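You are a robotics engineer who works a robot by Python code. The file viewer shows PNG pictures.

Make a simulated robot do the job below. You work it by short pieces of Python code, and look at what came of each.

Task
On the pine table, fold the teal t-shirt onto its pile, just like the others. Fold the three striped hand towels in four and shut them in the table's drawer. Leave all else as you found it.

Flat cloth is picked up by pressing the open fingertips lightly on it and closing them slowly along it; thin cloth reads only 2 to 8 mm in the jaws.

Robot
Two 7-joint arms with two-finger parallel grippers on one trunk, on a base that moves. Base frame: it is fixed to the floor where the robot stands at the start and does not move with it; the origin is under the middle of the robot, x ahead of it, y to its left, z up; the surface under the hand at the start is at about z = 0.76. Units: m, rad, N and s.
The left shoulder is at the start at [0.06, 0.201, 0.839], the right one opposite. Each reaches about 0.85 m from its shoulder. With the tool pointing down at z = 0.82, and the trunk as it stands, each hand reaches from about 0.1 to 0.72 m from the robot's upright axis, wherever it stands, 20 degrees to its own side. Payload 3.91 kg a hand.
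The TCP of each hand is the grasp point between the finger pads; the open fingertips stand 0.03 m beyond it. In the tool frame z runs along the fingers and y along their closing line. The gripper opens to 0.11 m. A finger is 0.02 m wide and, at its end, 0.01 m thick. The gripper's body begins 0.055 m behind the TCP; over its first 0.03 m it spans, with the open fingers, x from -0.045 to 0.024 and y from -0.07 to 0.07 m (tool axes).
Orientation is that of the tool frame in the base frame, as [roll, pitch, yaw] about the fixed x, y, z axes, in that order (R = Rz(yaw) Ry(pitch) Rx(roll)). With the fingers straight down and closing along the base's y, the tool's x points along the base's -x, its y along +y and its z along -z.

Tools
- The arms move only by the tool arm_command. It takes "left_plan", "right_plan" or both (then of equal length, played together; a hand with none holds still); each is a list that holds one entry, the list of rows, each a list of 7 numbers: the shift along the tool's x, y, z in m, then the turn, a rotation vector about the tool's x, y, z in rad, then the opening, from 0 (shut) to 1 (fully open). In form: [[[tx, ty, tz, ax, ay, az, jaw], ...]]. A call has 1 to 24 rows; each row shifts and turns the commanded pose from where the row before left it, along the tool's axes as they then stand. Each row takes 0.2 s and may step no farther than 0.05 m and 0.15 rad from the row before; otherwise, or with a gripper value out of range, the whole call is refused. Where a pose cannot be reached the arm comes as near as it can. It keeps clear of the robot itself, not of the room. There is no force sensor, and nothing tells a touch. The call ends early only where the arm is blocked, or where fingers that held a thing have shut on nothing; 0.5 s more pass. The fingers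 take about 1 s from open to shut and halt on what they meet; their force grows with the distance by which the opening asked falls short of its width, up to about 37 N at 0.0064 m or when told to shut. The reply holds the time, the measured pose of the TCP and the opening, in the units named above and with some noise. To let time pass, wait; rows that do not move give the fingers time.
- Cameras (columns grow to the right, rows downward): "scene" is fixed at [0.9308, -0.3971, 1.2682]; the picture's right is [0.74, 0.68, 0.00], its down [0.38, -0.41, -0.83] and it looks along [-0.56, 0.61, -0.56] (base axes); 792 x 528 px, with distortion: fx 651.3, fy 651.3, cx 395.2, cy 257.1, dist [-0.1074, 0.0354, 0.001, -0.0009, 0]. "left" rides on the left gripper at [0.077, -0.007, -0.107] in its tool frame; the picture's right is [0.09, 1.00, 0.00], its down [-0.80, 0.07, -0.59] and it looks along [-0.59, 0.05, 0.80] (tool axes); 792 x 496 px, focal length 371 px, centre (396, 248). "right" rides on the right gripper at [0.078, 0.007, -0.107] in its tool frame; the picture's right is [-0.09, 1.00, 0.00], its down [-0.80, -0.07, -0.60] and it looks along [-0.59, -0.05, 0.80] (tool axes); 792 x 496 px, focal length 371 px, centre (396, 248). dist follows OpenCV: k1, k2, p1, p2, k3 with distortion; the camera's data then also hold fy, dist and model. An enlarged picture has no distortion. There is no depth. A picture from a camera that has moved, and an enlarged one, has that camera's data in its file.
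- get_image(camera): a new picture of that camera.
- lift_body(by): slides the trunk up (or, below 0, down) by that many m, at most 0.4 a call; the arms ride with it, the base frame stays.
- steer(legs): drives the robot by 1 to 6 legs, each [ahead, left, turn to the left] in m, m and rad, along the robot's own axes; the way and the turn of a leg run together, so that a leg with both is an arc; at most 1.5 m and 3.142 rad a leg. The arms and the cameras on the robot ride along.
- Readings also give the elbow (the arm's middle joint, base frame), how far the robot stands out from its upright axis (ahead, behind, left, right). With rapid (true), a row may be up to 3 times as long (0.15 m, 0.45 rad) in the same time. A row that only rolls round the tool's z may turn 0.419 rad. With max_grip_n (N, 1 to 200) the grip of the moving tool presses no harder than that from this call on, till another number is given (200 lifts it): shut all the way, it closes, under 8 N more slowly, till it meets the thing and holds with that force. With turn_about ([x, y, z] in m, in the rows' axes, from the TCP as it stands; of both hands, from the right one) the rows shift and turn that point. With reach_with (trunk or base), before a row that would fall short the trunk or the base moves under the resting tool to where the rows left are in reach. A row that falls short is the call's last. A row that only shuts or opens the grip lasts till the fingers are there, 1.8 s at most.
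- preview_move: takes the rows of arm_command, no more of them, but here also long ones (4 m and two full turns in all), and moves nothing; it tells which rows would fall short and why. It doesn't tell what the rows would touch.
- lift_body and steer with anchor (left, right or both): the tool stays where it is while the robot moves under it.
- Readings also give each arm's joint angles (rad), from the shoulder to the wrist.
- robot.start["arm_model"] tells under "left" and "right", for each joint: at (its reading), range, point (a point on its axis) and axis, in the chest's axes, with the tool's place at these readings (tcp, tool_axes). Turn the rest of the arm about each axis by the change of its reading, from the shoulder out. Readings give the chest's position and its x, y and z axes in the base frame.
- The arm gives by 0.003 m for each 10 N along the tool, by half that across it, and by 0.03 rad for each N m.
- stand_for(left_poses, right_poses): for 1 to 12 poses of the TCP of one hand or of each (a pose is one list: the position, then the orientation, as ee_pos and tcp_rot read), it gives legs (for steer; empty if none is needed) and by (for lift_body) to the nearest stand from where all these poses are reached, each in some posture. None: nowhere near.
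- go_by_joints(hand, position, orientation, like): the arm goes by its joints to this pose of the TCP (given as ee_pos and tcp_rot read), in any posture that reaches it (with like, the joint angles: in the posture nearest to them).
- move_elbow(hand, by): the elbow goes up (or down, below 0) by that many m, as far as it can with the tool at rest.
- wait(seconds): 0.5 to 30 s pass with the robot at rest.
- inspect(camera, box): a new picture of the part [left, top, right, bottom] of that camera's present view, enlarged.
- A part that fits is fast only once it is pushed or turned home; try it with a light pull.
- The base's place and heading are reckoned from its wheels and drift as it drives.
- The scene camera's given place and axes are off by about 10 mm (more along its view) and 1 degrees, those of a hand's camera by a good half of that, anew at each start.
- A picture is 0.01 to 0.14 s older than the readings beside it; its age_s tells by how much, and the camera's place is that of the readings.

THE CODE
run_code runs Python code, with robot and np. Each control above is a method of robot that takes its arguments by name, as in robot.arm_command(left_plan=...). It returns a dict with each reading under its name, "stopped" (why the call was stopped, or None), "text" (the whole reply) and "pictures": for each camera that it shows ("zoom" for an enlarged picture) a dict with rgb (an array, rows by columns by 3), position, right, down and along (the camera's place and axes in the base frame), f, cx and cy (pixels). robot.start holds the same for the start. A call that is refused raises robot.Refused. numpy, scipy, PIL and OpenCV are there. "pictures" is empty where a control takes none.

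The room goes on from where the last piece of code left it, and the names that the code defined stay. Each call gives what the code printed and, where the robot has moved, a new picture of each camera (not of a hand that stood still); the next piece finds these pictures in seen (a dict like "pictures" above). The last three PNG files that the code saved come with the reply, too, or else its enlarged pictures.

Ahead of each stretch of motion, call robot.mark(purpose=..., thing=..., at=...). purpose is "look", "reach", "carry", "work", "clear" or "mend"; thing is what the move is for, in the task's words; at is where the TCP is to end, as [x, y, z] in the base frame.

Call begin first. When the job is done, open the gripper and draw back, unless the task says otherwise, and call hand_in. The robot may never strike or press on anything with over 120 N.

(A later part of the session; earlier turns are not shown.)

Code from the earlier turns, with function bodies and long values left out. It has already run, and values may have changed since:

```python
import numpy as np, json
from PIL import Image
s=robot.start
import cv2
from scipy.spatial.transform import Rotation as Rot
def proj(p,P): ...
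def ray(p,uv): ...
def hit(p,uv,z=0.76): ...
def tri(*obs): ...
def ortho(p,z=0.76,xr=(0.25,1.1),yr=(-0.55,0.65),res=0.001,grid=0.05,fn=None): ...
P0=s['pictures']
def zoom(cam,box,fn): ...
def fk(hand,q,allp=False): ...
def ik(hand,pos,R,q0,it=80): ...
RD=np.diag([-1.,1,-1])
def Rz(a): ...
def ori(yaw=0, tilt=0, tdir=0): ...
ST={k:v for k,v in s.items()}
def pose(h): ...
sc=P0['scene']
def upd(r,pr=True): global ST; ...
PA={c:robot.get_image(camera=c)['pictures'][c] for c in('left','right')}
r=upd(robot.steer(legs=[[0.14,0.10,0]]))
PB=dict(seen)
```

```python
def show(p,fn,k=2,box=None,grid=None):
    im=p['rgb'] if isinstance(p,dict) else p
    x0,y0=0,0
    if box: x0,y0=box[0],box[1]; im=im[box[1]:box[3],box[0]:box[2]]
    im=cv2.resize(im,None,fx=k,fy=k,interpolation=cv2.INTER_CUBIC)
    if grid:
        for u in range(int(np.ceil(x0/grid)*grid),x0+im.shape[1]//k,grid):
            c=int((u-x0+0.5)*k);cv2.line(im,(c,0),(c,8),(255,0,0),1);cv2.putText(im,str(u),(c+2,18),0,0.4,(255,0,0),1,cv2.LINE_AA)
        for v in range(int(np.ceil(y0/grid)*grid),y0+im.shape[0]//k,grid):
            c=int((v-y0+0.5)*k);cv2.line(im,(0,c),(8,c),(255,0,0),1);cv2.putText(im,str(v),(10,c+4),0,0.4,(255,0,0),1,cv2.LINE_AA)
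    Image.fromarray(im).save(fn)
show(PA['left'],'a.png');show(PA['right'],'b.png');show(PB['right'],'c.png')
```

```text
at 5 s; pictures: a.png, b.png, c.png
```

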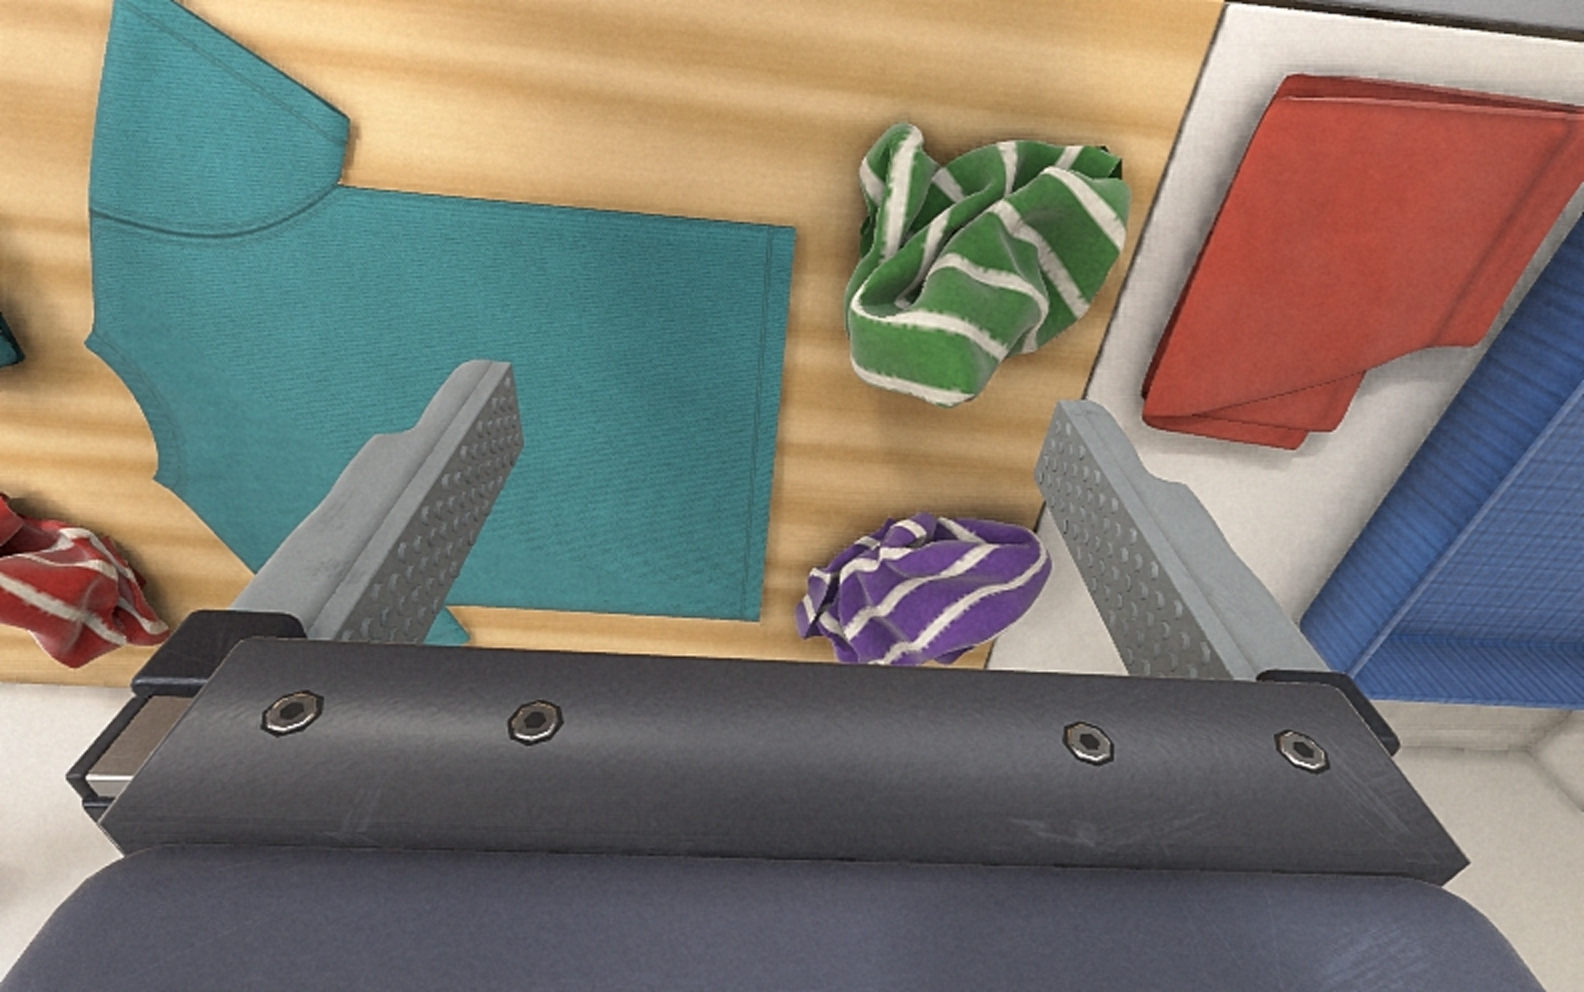

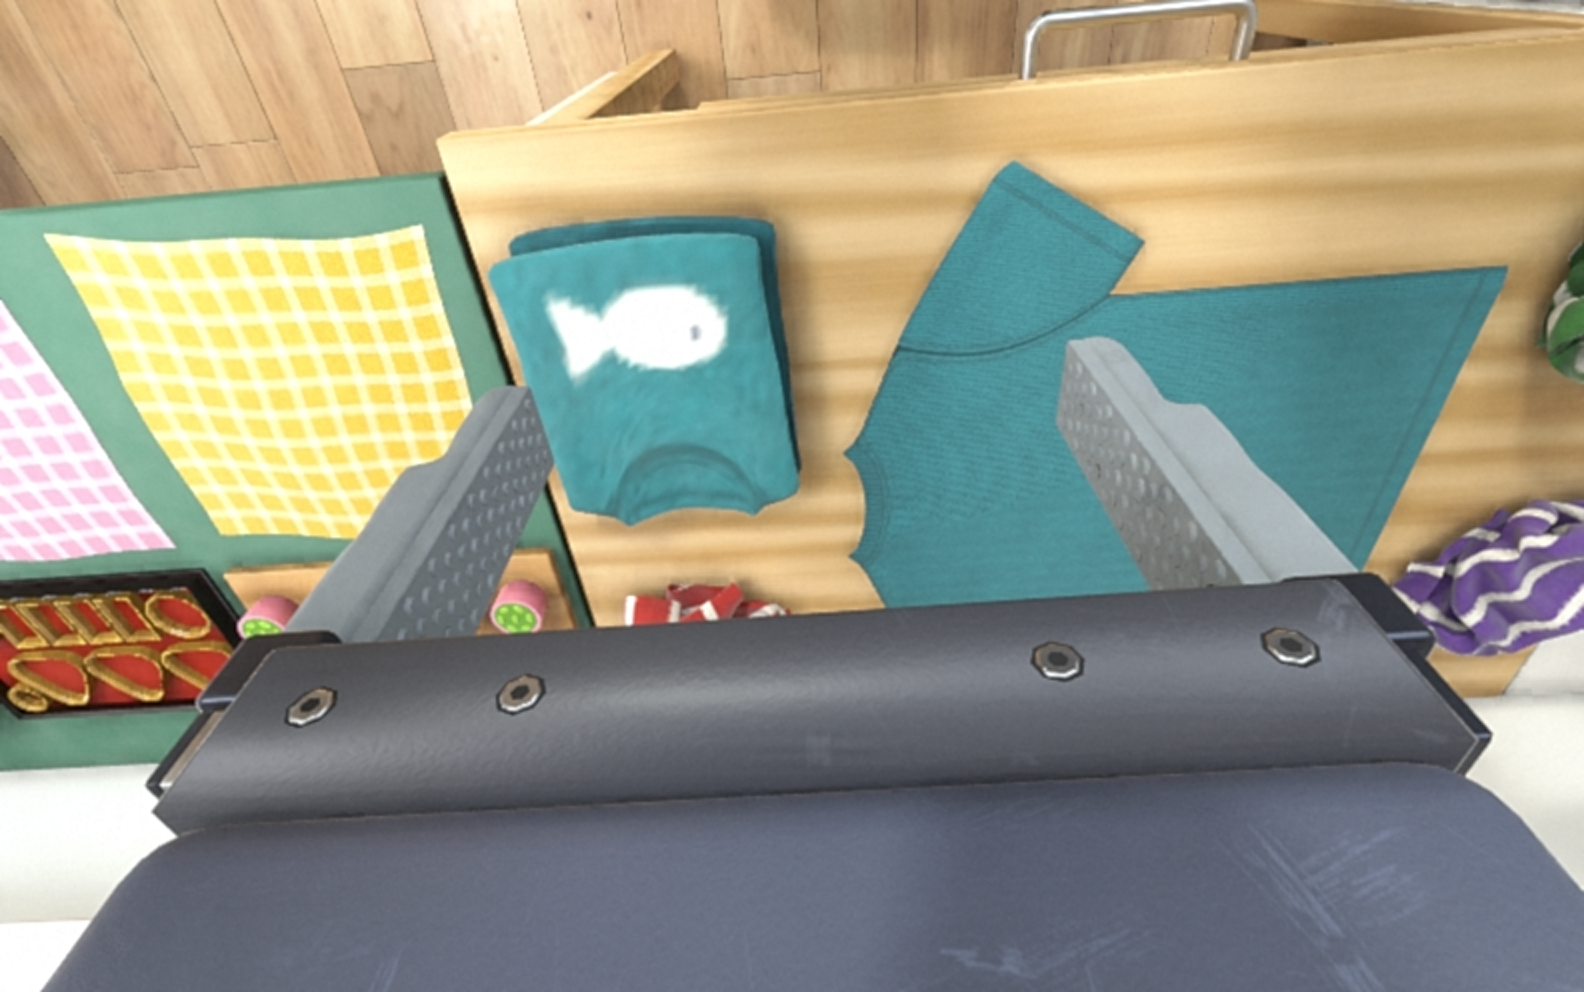

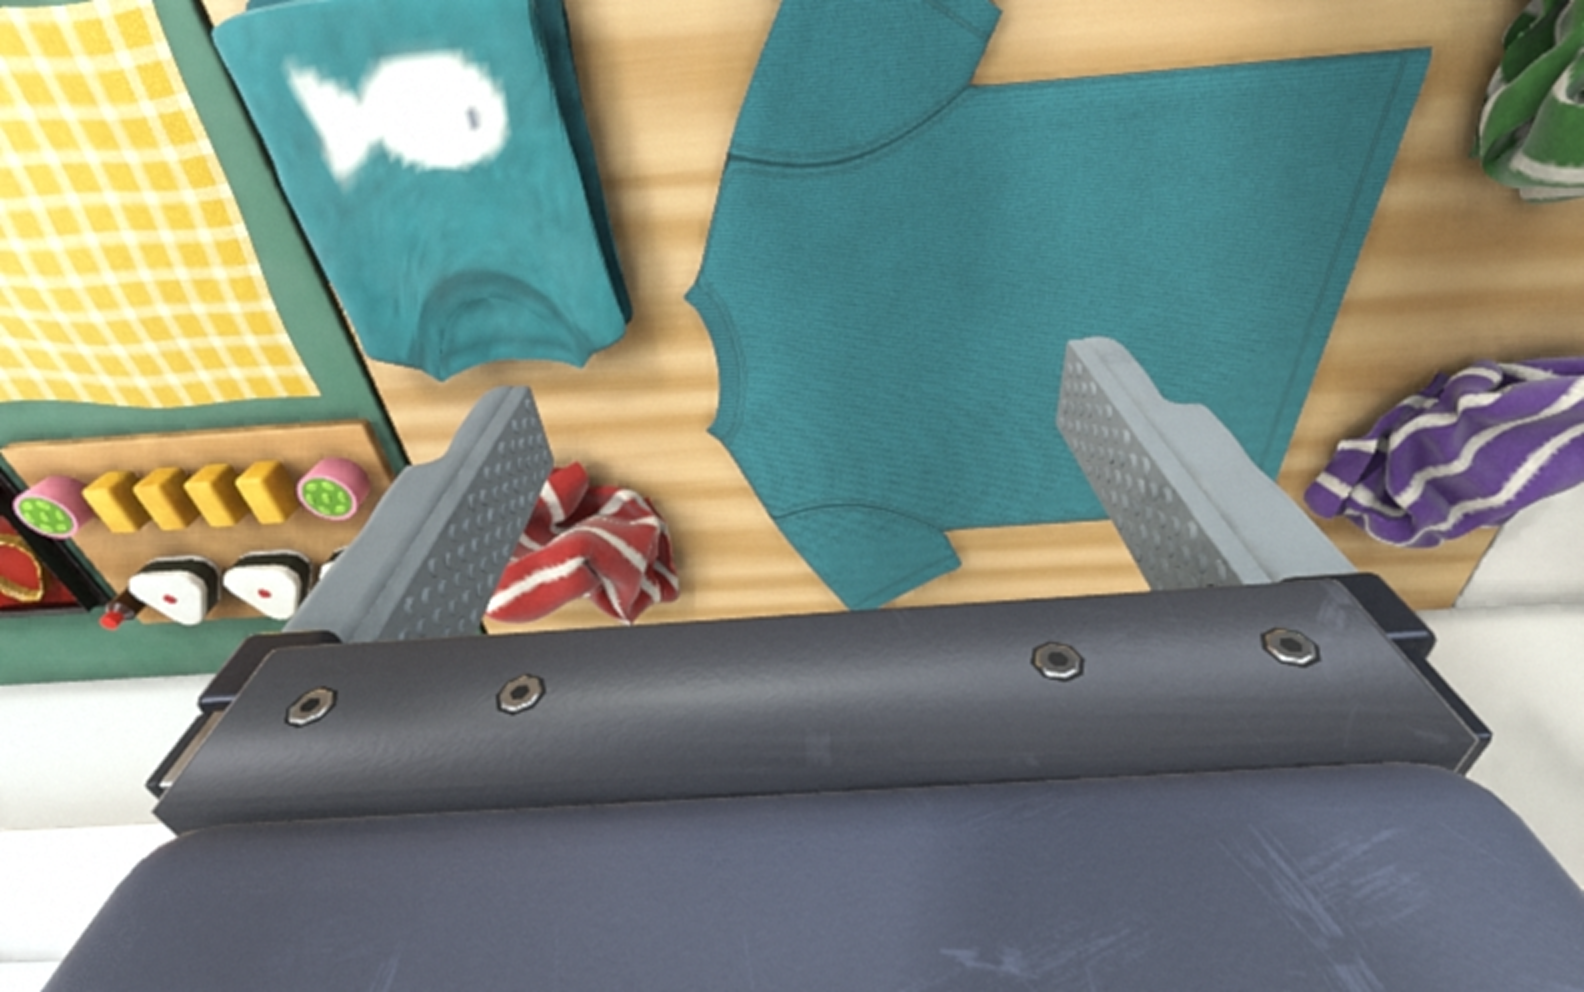

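```python
from scipy.optimize import least_squares
V={'S':('scene',P0['scene']),'L0':('left',P0['left']),'R0':('right',P0['right']),'LA':('left',PA['left']),'RA':('right',PA['right']),'LB':('left',PB['left']),'RB':('right',PB['right'])}
OB={
'HN':dict(S=(1105,509),L0=(808,384),LA=(795,227),RA=(1507,266),RB=(1431,47)),
'HF':dict(S=(1577,717),LA=(760,621),LB=(631,485)),
'AN':dict(S=(861,684),L0=(73,324),R0=(1254,453),LA=(339,185),RA=(1110,295),RB=(972,87)),
'AF':dict(S=(1411,1002),RB=(944,530),LB=(263,461)),
'CN':dict(S=(781,984),LA=(85,345),RA=(845,453),RB=(684,296)),
'CF':dict(LA=(153,479),RA=(849,555),RB=(707,431)),
'SN':dict(R0=(1135,270),RA=(1014,161)),
'SL':dict(S=(833,640),R0=(1320,382),RA=(1145,242),RB=(1001,12),LA=(350,120)),
'ShN':dict(S=(715,838),R0=(944,517),RA=(897,348),RB=(728,156),LA=(89,210)),
'TL':dict(S=(1102,364),L0=(1551,33)),
'TR':dict(S=(62,988),R0=(245,240),RA=(438,140)),
'TF':dict(LB=(882,623),RB=(1453,607),RA=(1502,695)),
'eye':dict(S=(446,903),R0=(649,516),RA=(695,332),RB=(474,118)),
'pR':dict(S=(144,1000),R0=(328,433),RA=(489,270),RB=(213,32)),
'pL':dict(S=(460,796),R0=(738,390),RA=(757,237)),
'pC1':dict(RA=(630,526),RB=(443,381)),
'pC2':dict(RA=(755,516),RB=(584,367)),
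'h1':dict(R0=(1138,140),RA=(1027,78)),
'h2':dict(R0=(1452,113),RA=(1238,59)),
'SFL':dict(S=(1500,1020),RB=(961,565),LB=(296,505),LA=(471,640)),
}
flat={'HN':.003,'HF':.003,'AN':.003,'AF':.003,'CN':.003,'CF':.003,'ShN':.003,'TL':0,'TR':0,'TF':0}
FT={'left':[((510,363),1,-1),((523,445),-1,-1),((1060,400),1,1),((1036,478),-1,1)],'right':[((528,387),1,-1),((553,460),-1,-1),((1068,341),1,1),((1057,424),-1,1)]}
def adj(p,d):
    q=dict(p);M=np.stack([p['right'],p['down'],p['along']],1).astype(float)
    q['position']=np.asarray(p['position'])+M@d[:3];M2=M@Rot.from_rotvec(d[3:6]).as_matrix()
    q['right'],q['down'],q['along']=M2.T;return q
names=list(OB);X0=[tri(*[(V[v][1],np.array(uv)/2) for v,uv in OB[n].items()])[0] for n in names]
ci={'scene':0,'left':6,'right':12}
T0={h:(np.array(s[h+'_ee_pos']),Rot.from_euler('xyz',s[h+'_tcp_rot']).as_matrix()) for h in('left','right')}
def res(x):
    out=[];cams={v:adj(p,x[ci[c]:ci[c]+6]) for v,(c,p) in V.items()}
    zt=x[18];od=x[19:22];hw=x[22]
    for i,n in enumerate(names):
        X=x[23+3*i:26+3*i]
        for v,uv in OB[n].items():
            Xv=X
            if v[-1]=='B': Xv=Rz(np.degrees(od[2]))@(X-[.133,.1,0])+[.133+od[0],.1+od[1],0]
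            out+=list((proj(cams[v],Xv)-np.array(uv)/2)/1.0)
        if n in flat: out.append((X[2]-zt-flat[n])/0.0015)
    for h,v in(('left','L0'),('right','R0')):
        for uv,sx,sy in FT[h]:
            out+=list((proj(cams[v],T0[h][0]+T0[h][1]@np.array([sx*hw,sy*0.055,0.03]))-np.array(uv)/2)/2.0)
    out+=list(x[0:3]/0.01)+list(x[3:6]/0.015)
    for o in(6,12):out+=list(x[o:o+3]/0.005)+list(x[o+3:o+6]/0.009)
    out+=list(od/[.003,.003,.004])+[(hw-.01)/.002]
    return np.array(out)
x0=np.r_[np.zeros(18),0.76,0,0,0,.01,np.ravel(X0)]
sol=least_squares(res,x0,loss='soft_l1',f_scale=1.5);x=sol.x
print(np.sqrt(np.mean(sol.fun**2)),x[:18].reshape(3,6),x[18:23])
CAL={c:x[o:o+6].copy() for c,o in ci.items()}
PT={n:x[23+3*i:26+3*i] for i,n in enumerate(names)}
for n in PT:print(n,PT[n])
C=np.linalg.inv(sol.jac.T@sol.jac);print('sd z',np.sqrt(C[18,18]))
```

```text
0.44469476021331 [[ 0.0038  0.0026  0.0033  0.0217 -0.0144  0.0001]
 [-0.0008 -0.0028  0.0035  0.0045  0.009   0.0105]
 [-0.0012  0.0006 -0.0001  0.006  -0.0013 -0.0017]] [ 0.7548 -0.0015 -0.0013 -0.0004  0.0095]
HN [0.5565 0.3292 0.7577]
HF [0.8881 0.3272 0.7577]
AN [0.5537 0.0663 0.7578]
AF [0.889  0.0645 0.7575]
CN [ 0.666  -0.1218  0.7583]
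CF [ 0.7731 -0.1226  0.7581]
SN [ 0.4603 -0.0066  0.7591]
SL [0.5175 0.0823 0.7611]
ShN [ 0.579  -0.0796  0.7592]
TL [0.4253 0.539  0.7544]
TR [ 0.4189 -0.3602  0.7541]
TF [1.021  0.5371 0.7548]
eye [ 0.5409 -0.2151  0.793 ]
pR [ 0.489  -0.3392  0.7909]
pL [ 0.4843 -0.1683  0.7889]
pC1 [ 0.7023 -0.2957  0.7856]
pC2 [ 0.6995 -0.1944  0.7872]
h1 [0.4265 0.0149 0.6885]
h2 [0.4287 0.1555 0.6824]
SFL [0.925  0.0792 0.7612]
sd z 0.001567963513412712
at 5 s; pictures: none, as the robot has not moved
```

```python
ZT=0.755
def cam(c,p=None): return adj(p if p is not None else robot.get_image(camera=c)['pictures'][c],CAL[c])
def czoom(c,box,fn=None):
    p=adj(robot.inspect(camera=c,box=box)['pictures']['zoom'],CAL[c])
    if fn:Image.fromarray(p['rgb']).save(fn)
    return p
ortho(adj(PA['right'],CAL['right']),z=0.789,xr=(0.44,0.76),yr=(-0.4,-0.1),res=0.0004,grid=0.02,fn='a.png')
ortho(adj(PA['right'],CAL['right']),z=0.758,xr=(0.4,0.8),yr=(-0.4,0.36),res=0.0006,grid=0.02,fn='b.png')
z=czoom('scene',[270,450,400,528],'c.png')
```

```text
at 5 s; pictures: a.png, b.png, c.png
```

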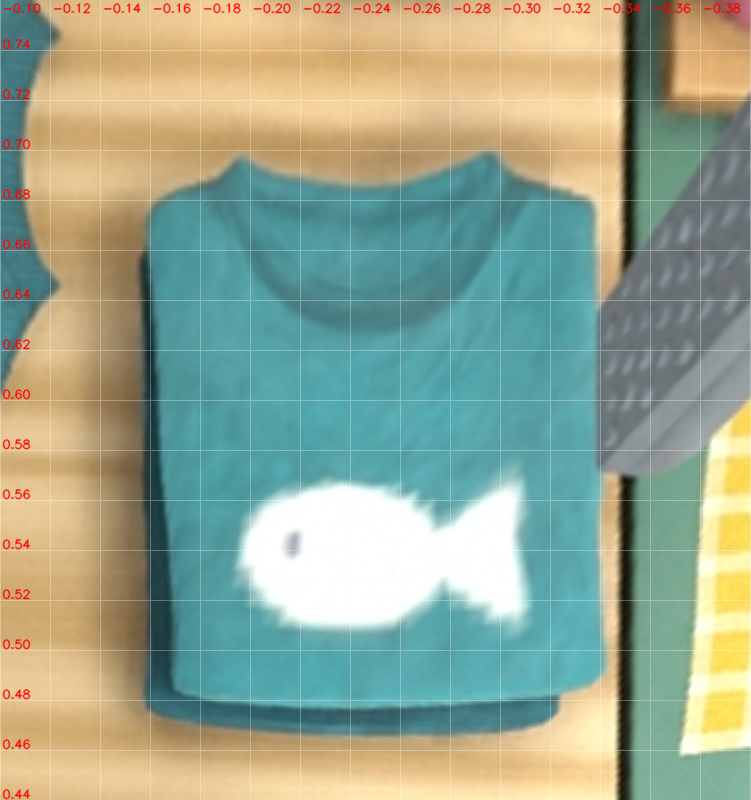

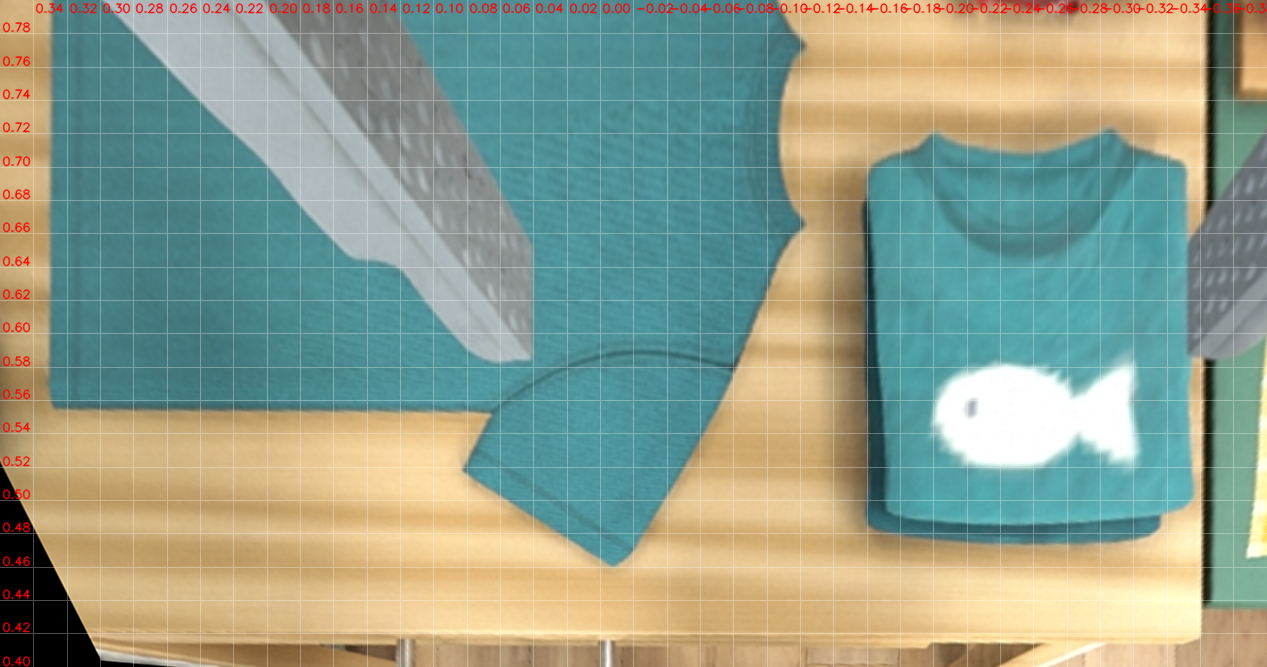

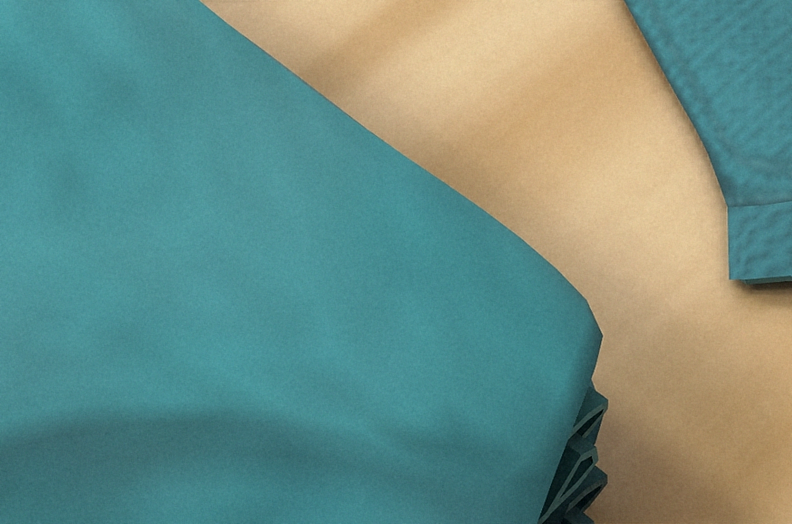

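```python
from scipy.spatial.transform import Slerp
from scipy.interpolate import PchipInterpolator,CubicSpline
CMD={}
def sync(hs=('left','right'),w=True):
    for h in hs:
        p,R=pose(h); CMD[h]=(p,R,ST[h+'_gripper_width'] if (w or h not in CMD) else CMD[h][2])
sync()
def rows_of(h,samples,start=None):
    p,R,w=start or CMD[h];rows=[]
    for p2,R2,w2 in samples:
        rows.append([float(v) for v in np.r_[R.T@(np.asarray(p2)-p),Rot.from_matrix(R.T@R2).as_rotvec(),np.clip(w2/0.11,0,1)]]);p,R=np.asarray(p2,float),R2
    return rows
def ease(n,a=0.25):
    t=np.linspace(0,1,401);v=np.minimum(1,np.minimum(t,1-t)/a+0.25) if a>0 else np.ones_like(t)
    c=np.cumsum(v);c=(c-c[0])/(c[-1]-c[0]);return np.interp(np.arange(1,n+1)/n,t,c)
def through(start,wps,n=None,v=0.045,wv=0.135,a=0.25):
    """smooth path through waypoints (pos,R or None,width or None); one sample per row"""
    K=[start]
    for p,R,w in wps: K.append((np.asarray(p,float) if p is not None else K[-1][0],K[-1][1] if R is None else R,K[-1][2] if w is None else w))
    d=[max(np.linalg.norm(K[i+1][0]-K[i][0])/v,np.linalg.norm(Rot.from_matrix(K[i][1].T@K[i+1][1]).as_rotvec())/wv,0.05) for i in range(len(K)-1)]
    u=np.r_[0,np.cumsum(d)];fp=PchipInterpolator(u,np.array([k[0] for k in K]));fr=Slerp(u,Rot.from_matrix([k[1] for k in K]))
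    m=n or max(1,int(np.ceil(u[-1]*1.15)))
    while True:
        t=np.clip(ease(m,a)*u[-1],0,u[-1]);S=[(fp(x),fr(x).as_matrix(),float(np.interp(x,u,[k[2] for k in K]))) for x in t]
        r=np.array(rows_of(None,S,start))
        if n or (np.linalg.norm(r[:,:3],axis=1).max()<0.0495 and np.linalg.norm(r[:,3:6],axis=1).max()<0.148):return S
        m+=1
def both(lw,rw,ls=None,rs=None,**k):
    ls=ls or CMD['left'];rs=rs or CMD['right']
    n=k.pop('n',None) or max(len(through(ls,lw,**k)),len(through(rs,rw,**k)))
    return through(ls,lw,n=n,**k),through(rs,rw,n=n,**k)
def pad(L,R):
    if L and R:
        n=max(len(L),len(R));L=L+[L[-1]]*(n-len(L));R=R+[R[-1]]*(n-len(R))
    return L,R
def prev(L=None,R=None):
    L,R=pad(L,R);kw={}
    for h,S in(('left',L),('right',R)):
        if S:
            if len(S)>24: S=[S[int(round(i))] for i in np.linspace(0,len(S)-1,24)]
            kw[h+'_plan']=[rows_of(h,S)]
    t=robot.preview_move(**kw)['text'];print(t);return t
LAST={}
def play(L=None,R=None,**opt):
    L,R=pad(L,R);n=len(L or R);nch=int(np.ceil(n/24));cuts=[int(round(i*n/nch)) for i in range(nch+1)]
    if 'cuts' in opt: cuts=[0]+opt.pop('cuts')+[n]
    for a,b in zip(cuts[:-1],cuts[1:]):
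        kw=dict(opt)
        for h,S in(('left',L),('right',R)):
            if S:kw[h+'_plan']=[rows_of(h,S[a:b])]
        r=upd(robot.arm_command(**kw))
        for c,p in r['pictures'].items():
            if c in CAL:LAST[c]=adj(p,CAL[c])
        for h,S in(('left',L),('right',R)):
            if S:
                CMD[h]=(np.asarray(S[b-1][0],float),S[b-1][1],S[b-1][2]);p,Rm=pose(h)
                print('  ',h,'err mm',np.round((p-CMD[h][0])*1000,1),'rot',np.round(np.degrees(Rot.from_matrix(Rm@CMD[h][1].T).as_rotvec()),1))
        if r['stopped']:
            print(r['text']);sync([h for h,S in(('left',L),('right',R)) if S],w=False);return r
    return r
def tcp(tip,R): return np.asarray(tip,float)-0.03*R[:,2]
gL=np.array([0.566,0.306,ZT+0.03]);gR=np.array([0.489,0.003,ZT+0.03])
L,R=both([(gL+[0,0.02,0.13],RD,0.034),(gL+[0,0,0.03],RD,0.034)],[(gR+[0,0,0.13],RD,0.034),(gR+[0,0,0.03],RD,0.034)])
prev(L,R)
robot.mark(purpose='reach',thing='teal t-shirt, near hem corner and sleeve',at=gL.tolist())
play(L,R)
```

```text
every row is in reach
t 7.7 stop None | L [0.5657, 0.3058, 0.8163] 0.0337 | R [0.4884, 0.0026, 0.8156] 0.0358
   left err mm [-0.3 -0.2  1.3] rot [ 0.2 -0.1  0.1]
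   right err mm [-0.6 -0.4  0.6] rot [-0.  -0.1  0.1]
at 8 s; pictures: scene, right, left
```

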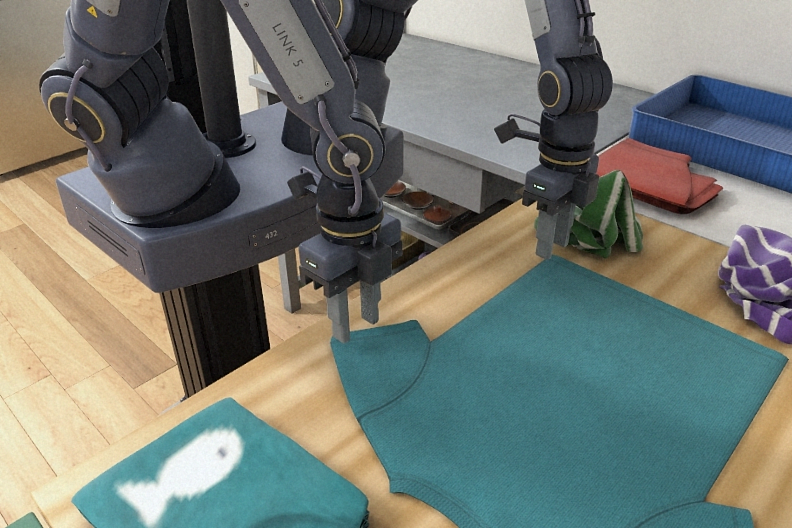

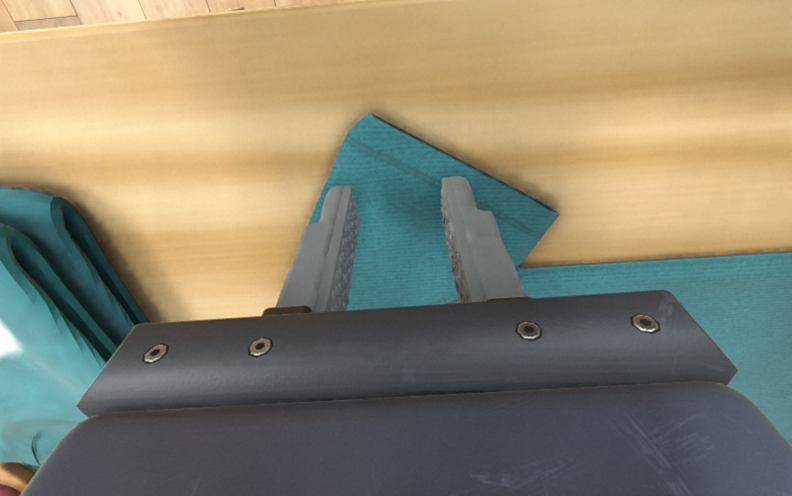

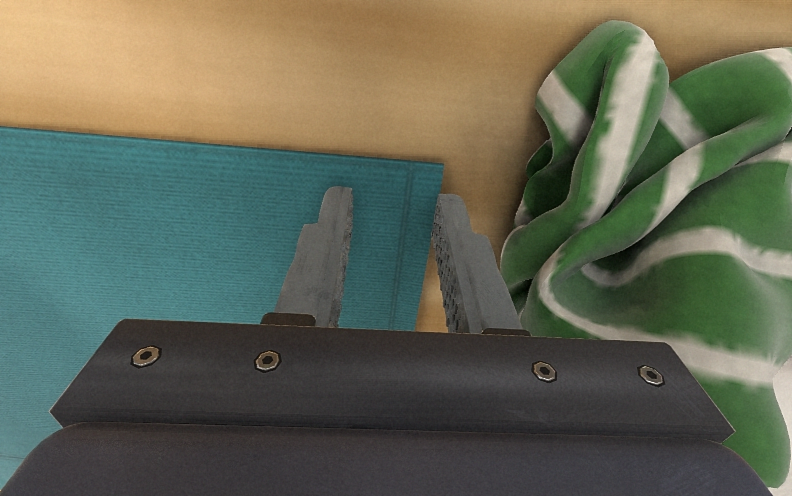

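```python
def foot(p,poses,fn,k=2,col=(255,0,0)):
    im=cv2.resize(p['rgb'],None,fx=k,fy=k,interpolation=cv2.INTER_CUBIC)
    for pos,R,w in poses:
        for sy in(-1,1):
            pts=[pos+R@np.array([sx*0.01,sy*(w/2+t),0.03]) for sx,t in((-1,0),(1,0),(1,.01),(-1,.01))]
            cv2.polylines(im,[np.round(proj(p,pts)*k).astype(np.int32)],True,col,1,cv2.LINE_AA)
    Image.fromarray(im).save(fn)
print(hit(LAST['left'],(444,164),0.758),hit(LAST['right'],(371,113),0.759),hit(LAST['right'],(559.5,213),0.761))
print(tri((LAST['left'],(444,164)),(adj(PA['left'],CAL['left']),(397.5,113.5)),(adj(P0['scene'],CAL['scene']),(552.5,254.5))))
zl=czoom('left',[270,110,530,290]);zr=czoom('right',[270,90,570,290])
foot(zl,[(gL,RD,0.034)],'a.png',1);foot(zr,[(gR,RD,0.036)],'b.png',1)
czoom('right',[0,170,200,420],'c.png');
```

```text
Traceback (most recent call last):
  File "code12", line 9, in <module>
    print(hit(LAST['left'],(444,164),0.758),hit(LAST['right'],(371,113),0.759),hit(LAST['right'],(559.5,213),0.761))
              ~~~~^^^^^^^^
KeyError: 'left'
at 8 s; pictures: none, as the robot has not moved
```

```python
def snap():
    for c in('scene','left','right'):LAST[c]=cam(c)
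    return dict(LAST)
PC=snap()
print(hit(LAST['left'],(444,164),0.758),hit(LAST['right'],(371,113),0.759),hit(LAST['right'],(559.5,213),0.761))
print(tri((LAST['left'],(444,164)),(adj(PA['left'],CAL['left']),(397.5,113.5)),(adj(P0['scene'],CAL['scene']),(552.5,254.5))))
zl=czoom('left',[270,110,530,290]);zr=czoom('right',[270,90,570,290])
foot(zl,[(gL,RD,0.034)],'a.png',1);foot(zr,[(gR,RD,0.036)],'b.png',1)
czoom('right',[0,170,200,420],'c.png');
```

```text
[0.5555 0.3286 0.758 ] [ 0.4586 -0.0066  0.759 ] [0.5154 0.0824 0.761 ]
(array([0.5564, 0.3291, 0.7577]), [0.0008, 0.0005, 0.0013])
at 8 s; pictures: a.png, b.png, c.png
```

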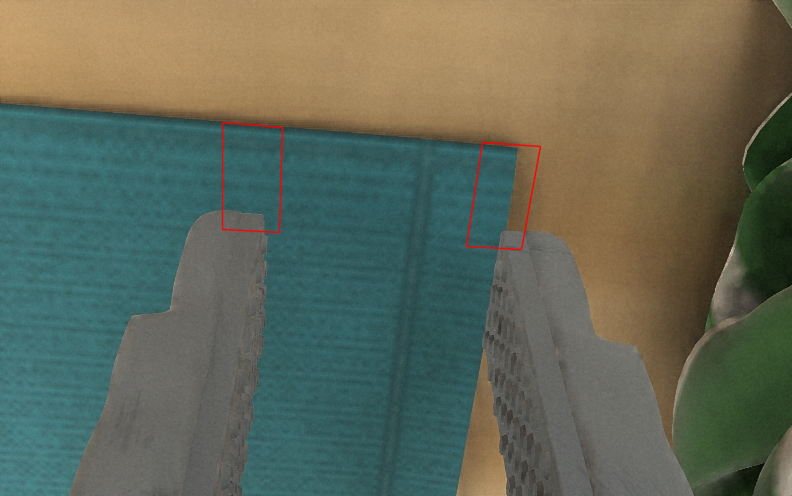

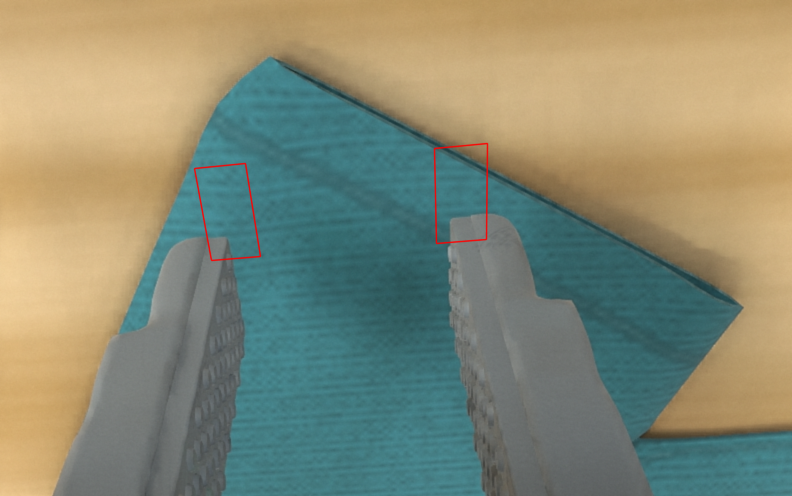

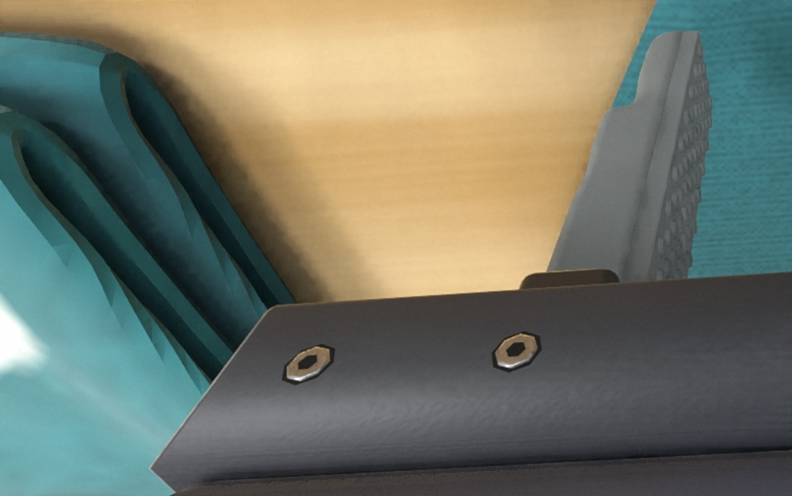

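```python
gL=np.array([0.566,0.305,ZT+0.03]);gR=np.array([0.487,0.001,ZT+0.03])
L,R=both([(gL,RD,0.034)],[(gR,RD,0.034)],n=3)
play(L,R);snap();
czoom('left',[270,110,530,290],'a.png');czoom('right',[270,90,570,290],'b.png');
```

```text
t 8.9 stop None | L [0.5654, 0.3049, 0.7921] 0.0337 | R [0.4867, 0.0017, 0.7919] 0.0334
   left err mm [-0.6 -0.1  7.1] rot [ 0.3 -0.3  0.1]
   right err mm [-0.3  0.7  6.9] rot [ 0.3 -0.2  0.2]
at 9 s; pictures: scene, right, left, a.png, b.png
```

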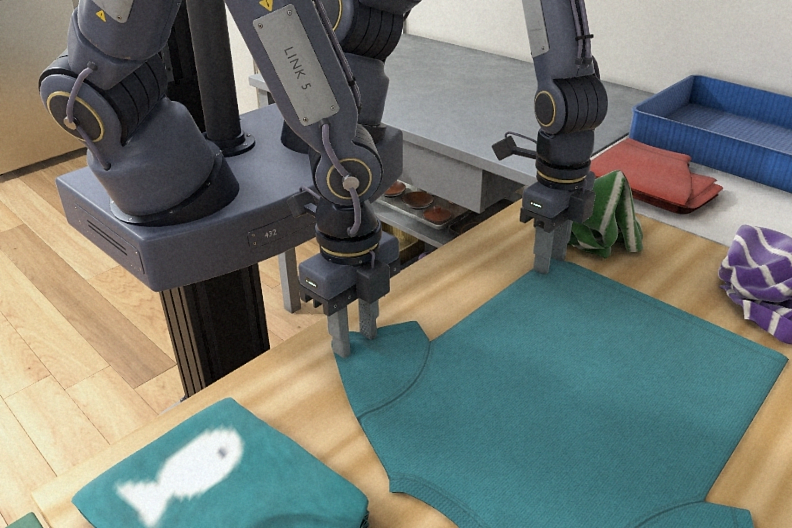

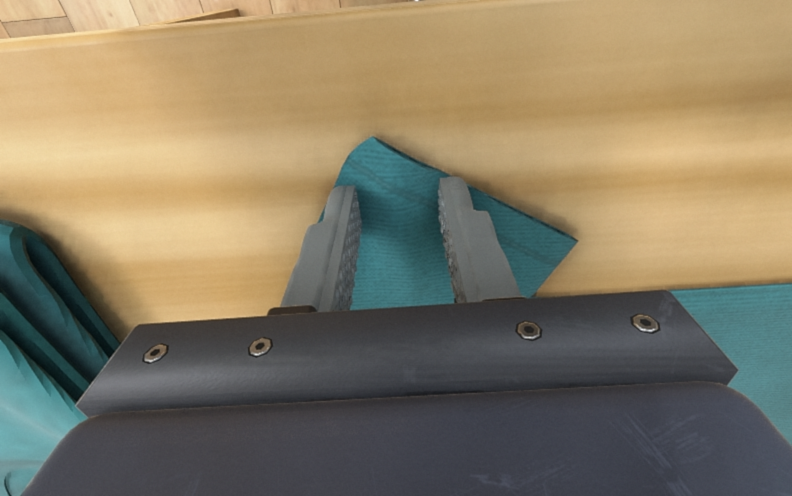

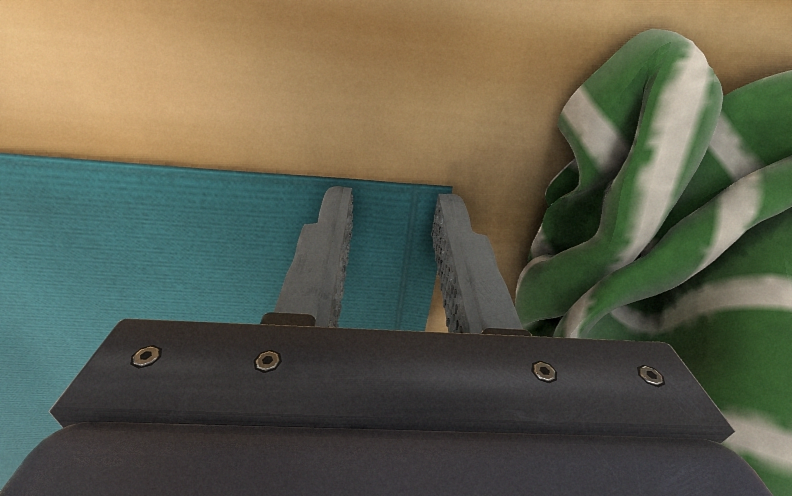

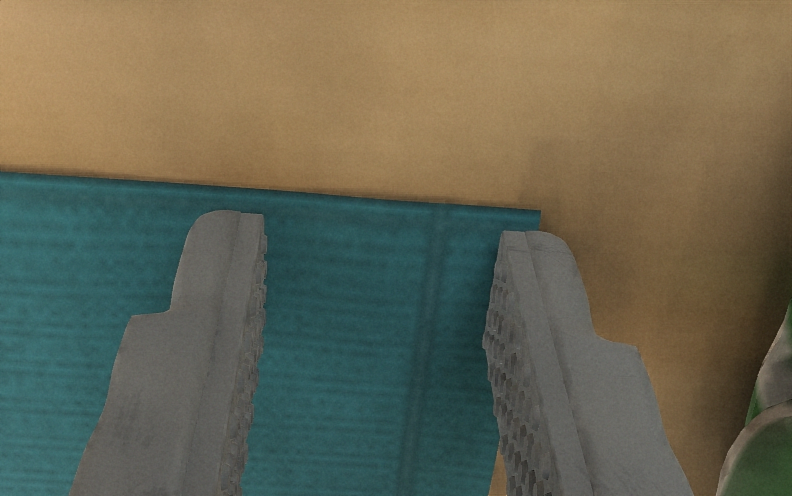

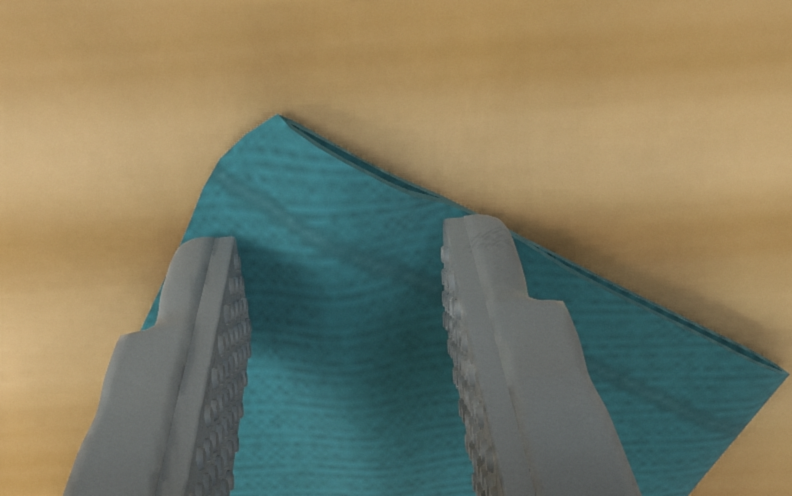

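```python
gL[2]=0.789;gR[2]=0.789
play([(gL,RD,0.034)],[(gR,RD,0.034)]);
```

```text
t 9.4 stop None | L [0.5655, 0.305, 0.7924] 0.0337 | R [0.4868, 0.0015, 0.7921] 0.0331
   left err mm [-0.5  0.   3.4] rot [ 0.3 -0.2  0.1]
   right err mm [-0.2  0.5  3.1] rot [ 0.3 -0.1  0.2]
at 10 s; pictures: scene
```

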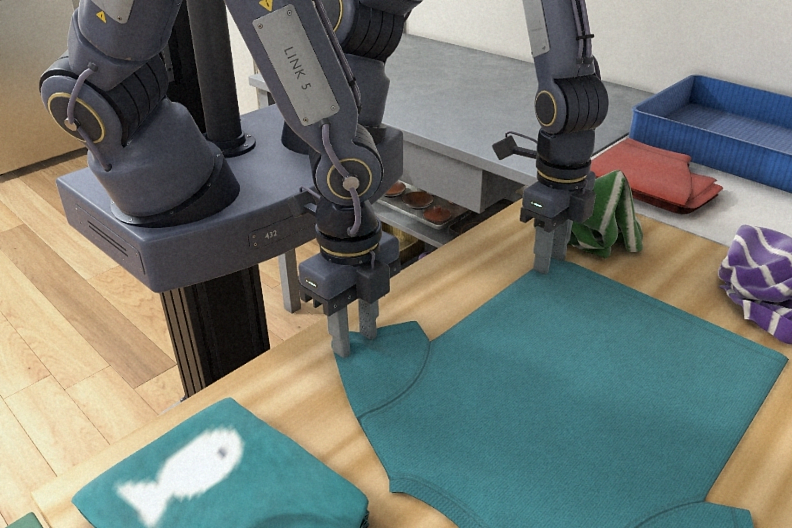

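```python
def pinch(h,keep=0,ws=None,wend=0.005,dz=0.0):
    p,R,w0=CMD[h]
    if ws is None:
        n=max(2,int(round((w0-0.013)/0.0055)));ws=list(np.linspace(w0,0.013,n+1)[1:])+[0,0]
    return [(p+keep*R[:,1]*(w0-max(w,wend))/2+np.array([0,0,dz*(i+1)/len(ws)]),R,w) for i,w in enumerate(ws)]
robot.mark(purpose='work',thing='teal t-shirt, pinch near side',at=[0.566,0.291,0.792])
play(pinch('left',keep=-1),pinch('right'));snap();
czoom('left',[270,110,530,290],'a.png');czoom('right',[270,90,570,290],'b.png');
```

```text
t 10.9 stop None | L [0.5661, 0.2916, 0.7924] 0.0047 | R [0.4868, 0.0018, 0.7923] 0.0047
   left err mm [0.1 1.1 3.4] rot [ 0.5 -0.3  0.1]
   right err mm [-0.2  0.8  3.3] rot [ 0.2 -0.1  0.1]
at 11 s; pictures: scene, right, left, a.png, b.png
```

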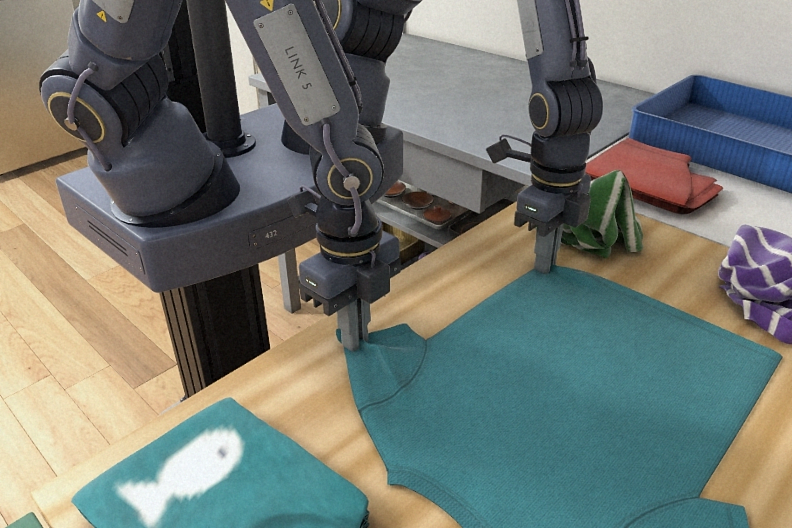

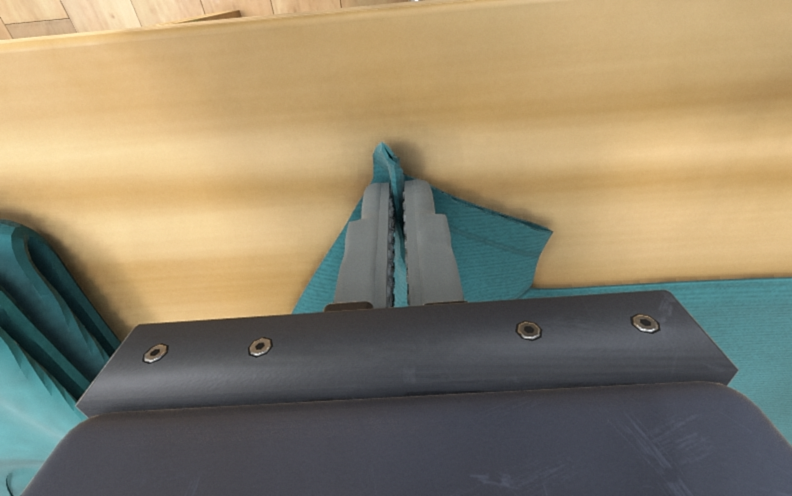

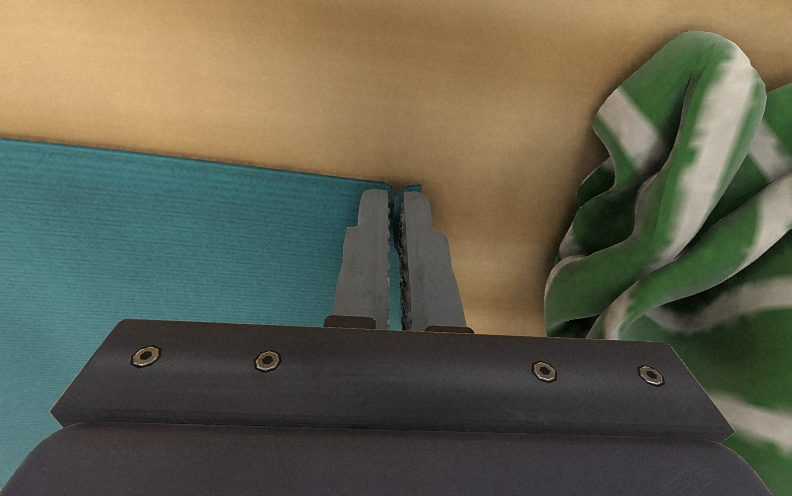

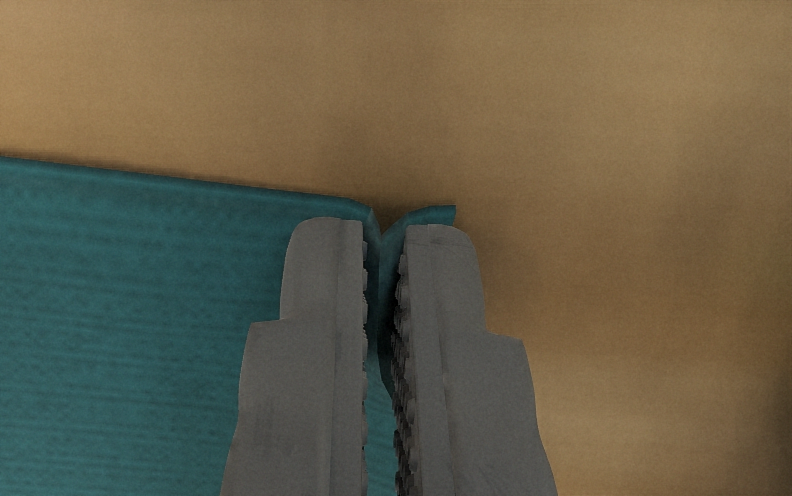

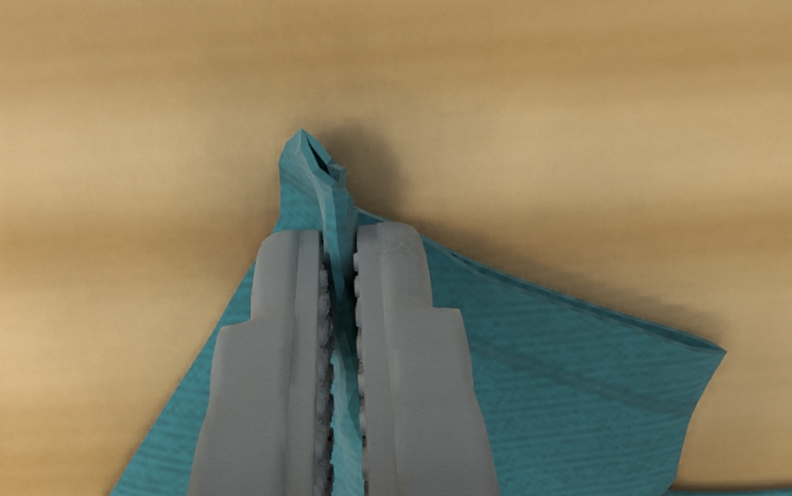

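```python
ortho(LAST['scene'],z=0.758,xr=(0.4,1.0),yr=(-0.2,0.4),res=0.0006,grid=0.02,fn='a.png')
for n,uv in dict(HF=(782,358),AF=(699,498),CN=(387,484),ShN=(359,414),AN=(427,340)).items():print(n,hit(LAST['scene'],uv,0.758),PT[n])
```

```text
HF [0.8817 0.322  0.758 ] [0.8881 0.3272 0.7577]
AF [0.8835 0.0639 0.758 ] [0.889  0.0645 0.7575]
CN [ 0.6569 -0.1177  0.758 ] [ 0.666  -0.1218  0.7583]
ShN [ 0.5738 -0.0735  0.758 ] [ 0.579  -0.0796  0.7592]
AN [0.5477 0.0649 0.758 ] [0.5537 0.0663 0.7578]
at 11 s; pictures: a.png
```

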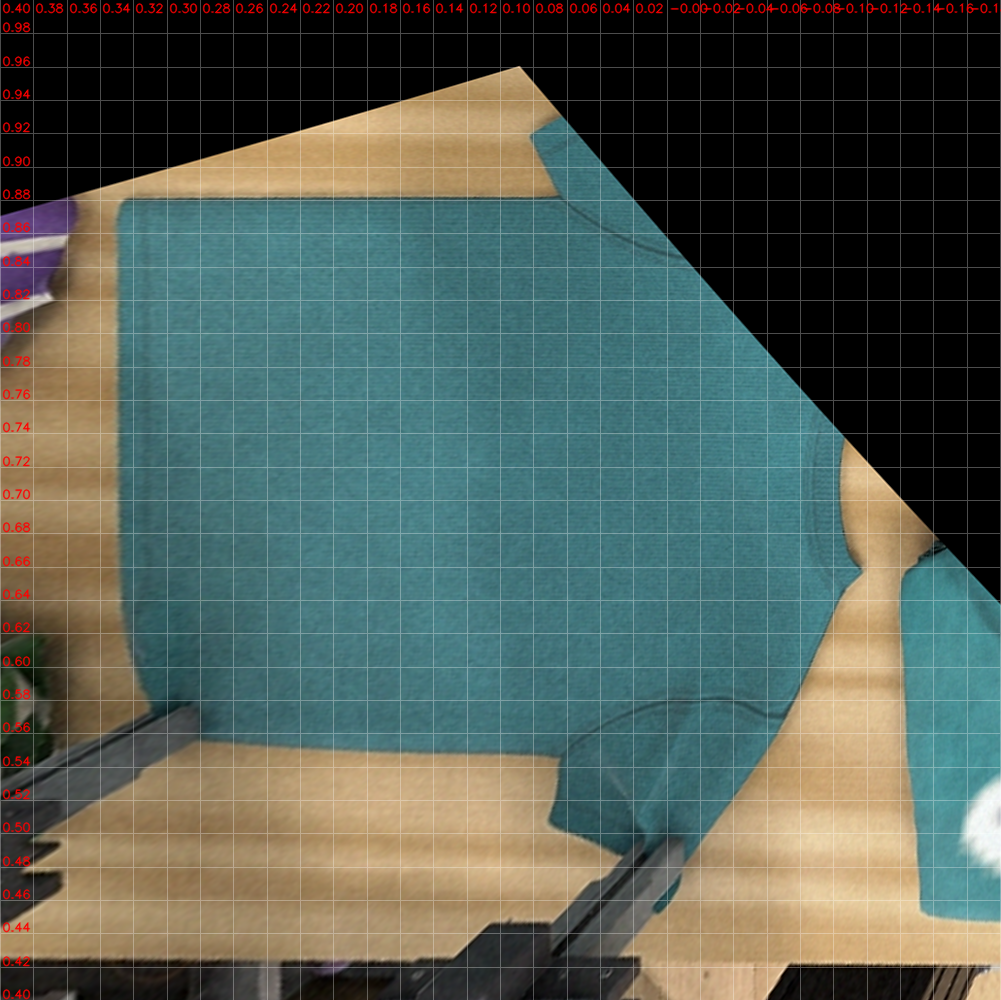

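```python
ZC=0.762 # fingertip height when it rests on the flat shirt
def arc(p0,p1,hgt,R0,R1,ts,w=0,r0=0.1):
    """fingertip arc from p0 to p1; ts in 0..1"""
    sl=Slerp([0,1],Rot.from_matrix([R0,R1]));out=[]
    for t in ts:
        ph=np.pi*t;f=(1-np.cos(ph))/2
        tip=np.asarray(p0)*(1-f)+np.asarray(p1)*f+np.array([0,0,hgt*np.sin(ph)])
        R=sl(np.clip((t-r0)/(1-r0),0,1)).as_matrix();out.append((tcp(tip,R),R,w))
    return out
ts=ease(14)
AL=arc([0.566,0.2905,ZC],[0.689,0.2905,ZC+0.010],0.050,RD,ori(0,-25),ts)
AR=arc([0.487,0.001,ZC],[0.764,0.001,ZC+0.010],0.112,RD,ori(0,-8),ts)
prev(AL,AR)
robot.mark(purpose='work',thing='teal t-shirt, fold near side in',at=AL[-1][0].tolist())
play(AL[:9],AR[:9]);snap();
```

```text
every row is in reach
t 13.1 stop None | L [0.6658, 0.2902, 0.8431] 0.0046 | R [0.6973, 0.0005, 0.8973] 0.0044
   left err mm [-0.7 -0.3  1.5] rot [-0.  -0.2  0. ]
   right err mm [-0.3 -0.5  1. ] rot [0.1 0.1 0. ]
at 14 s; pictures: scene, right, left
```

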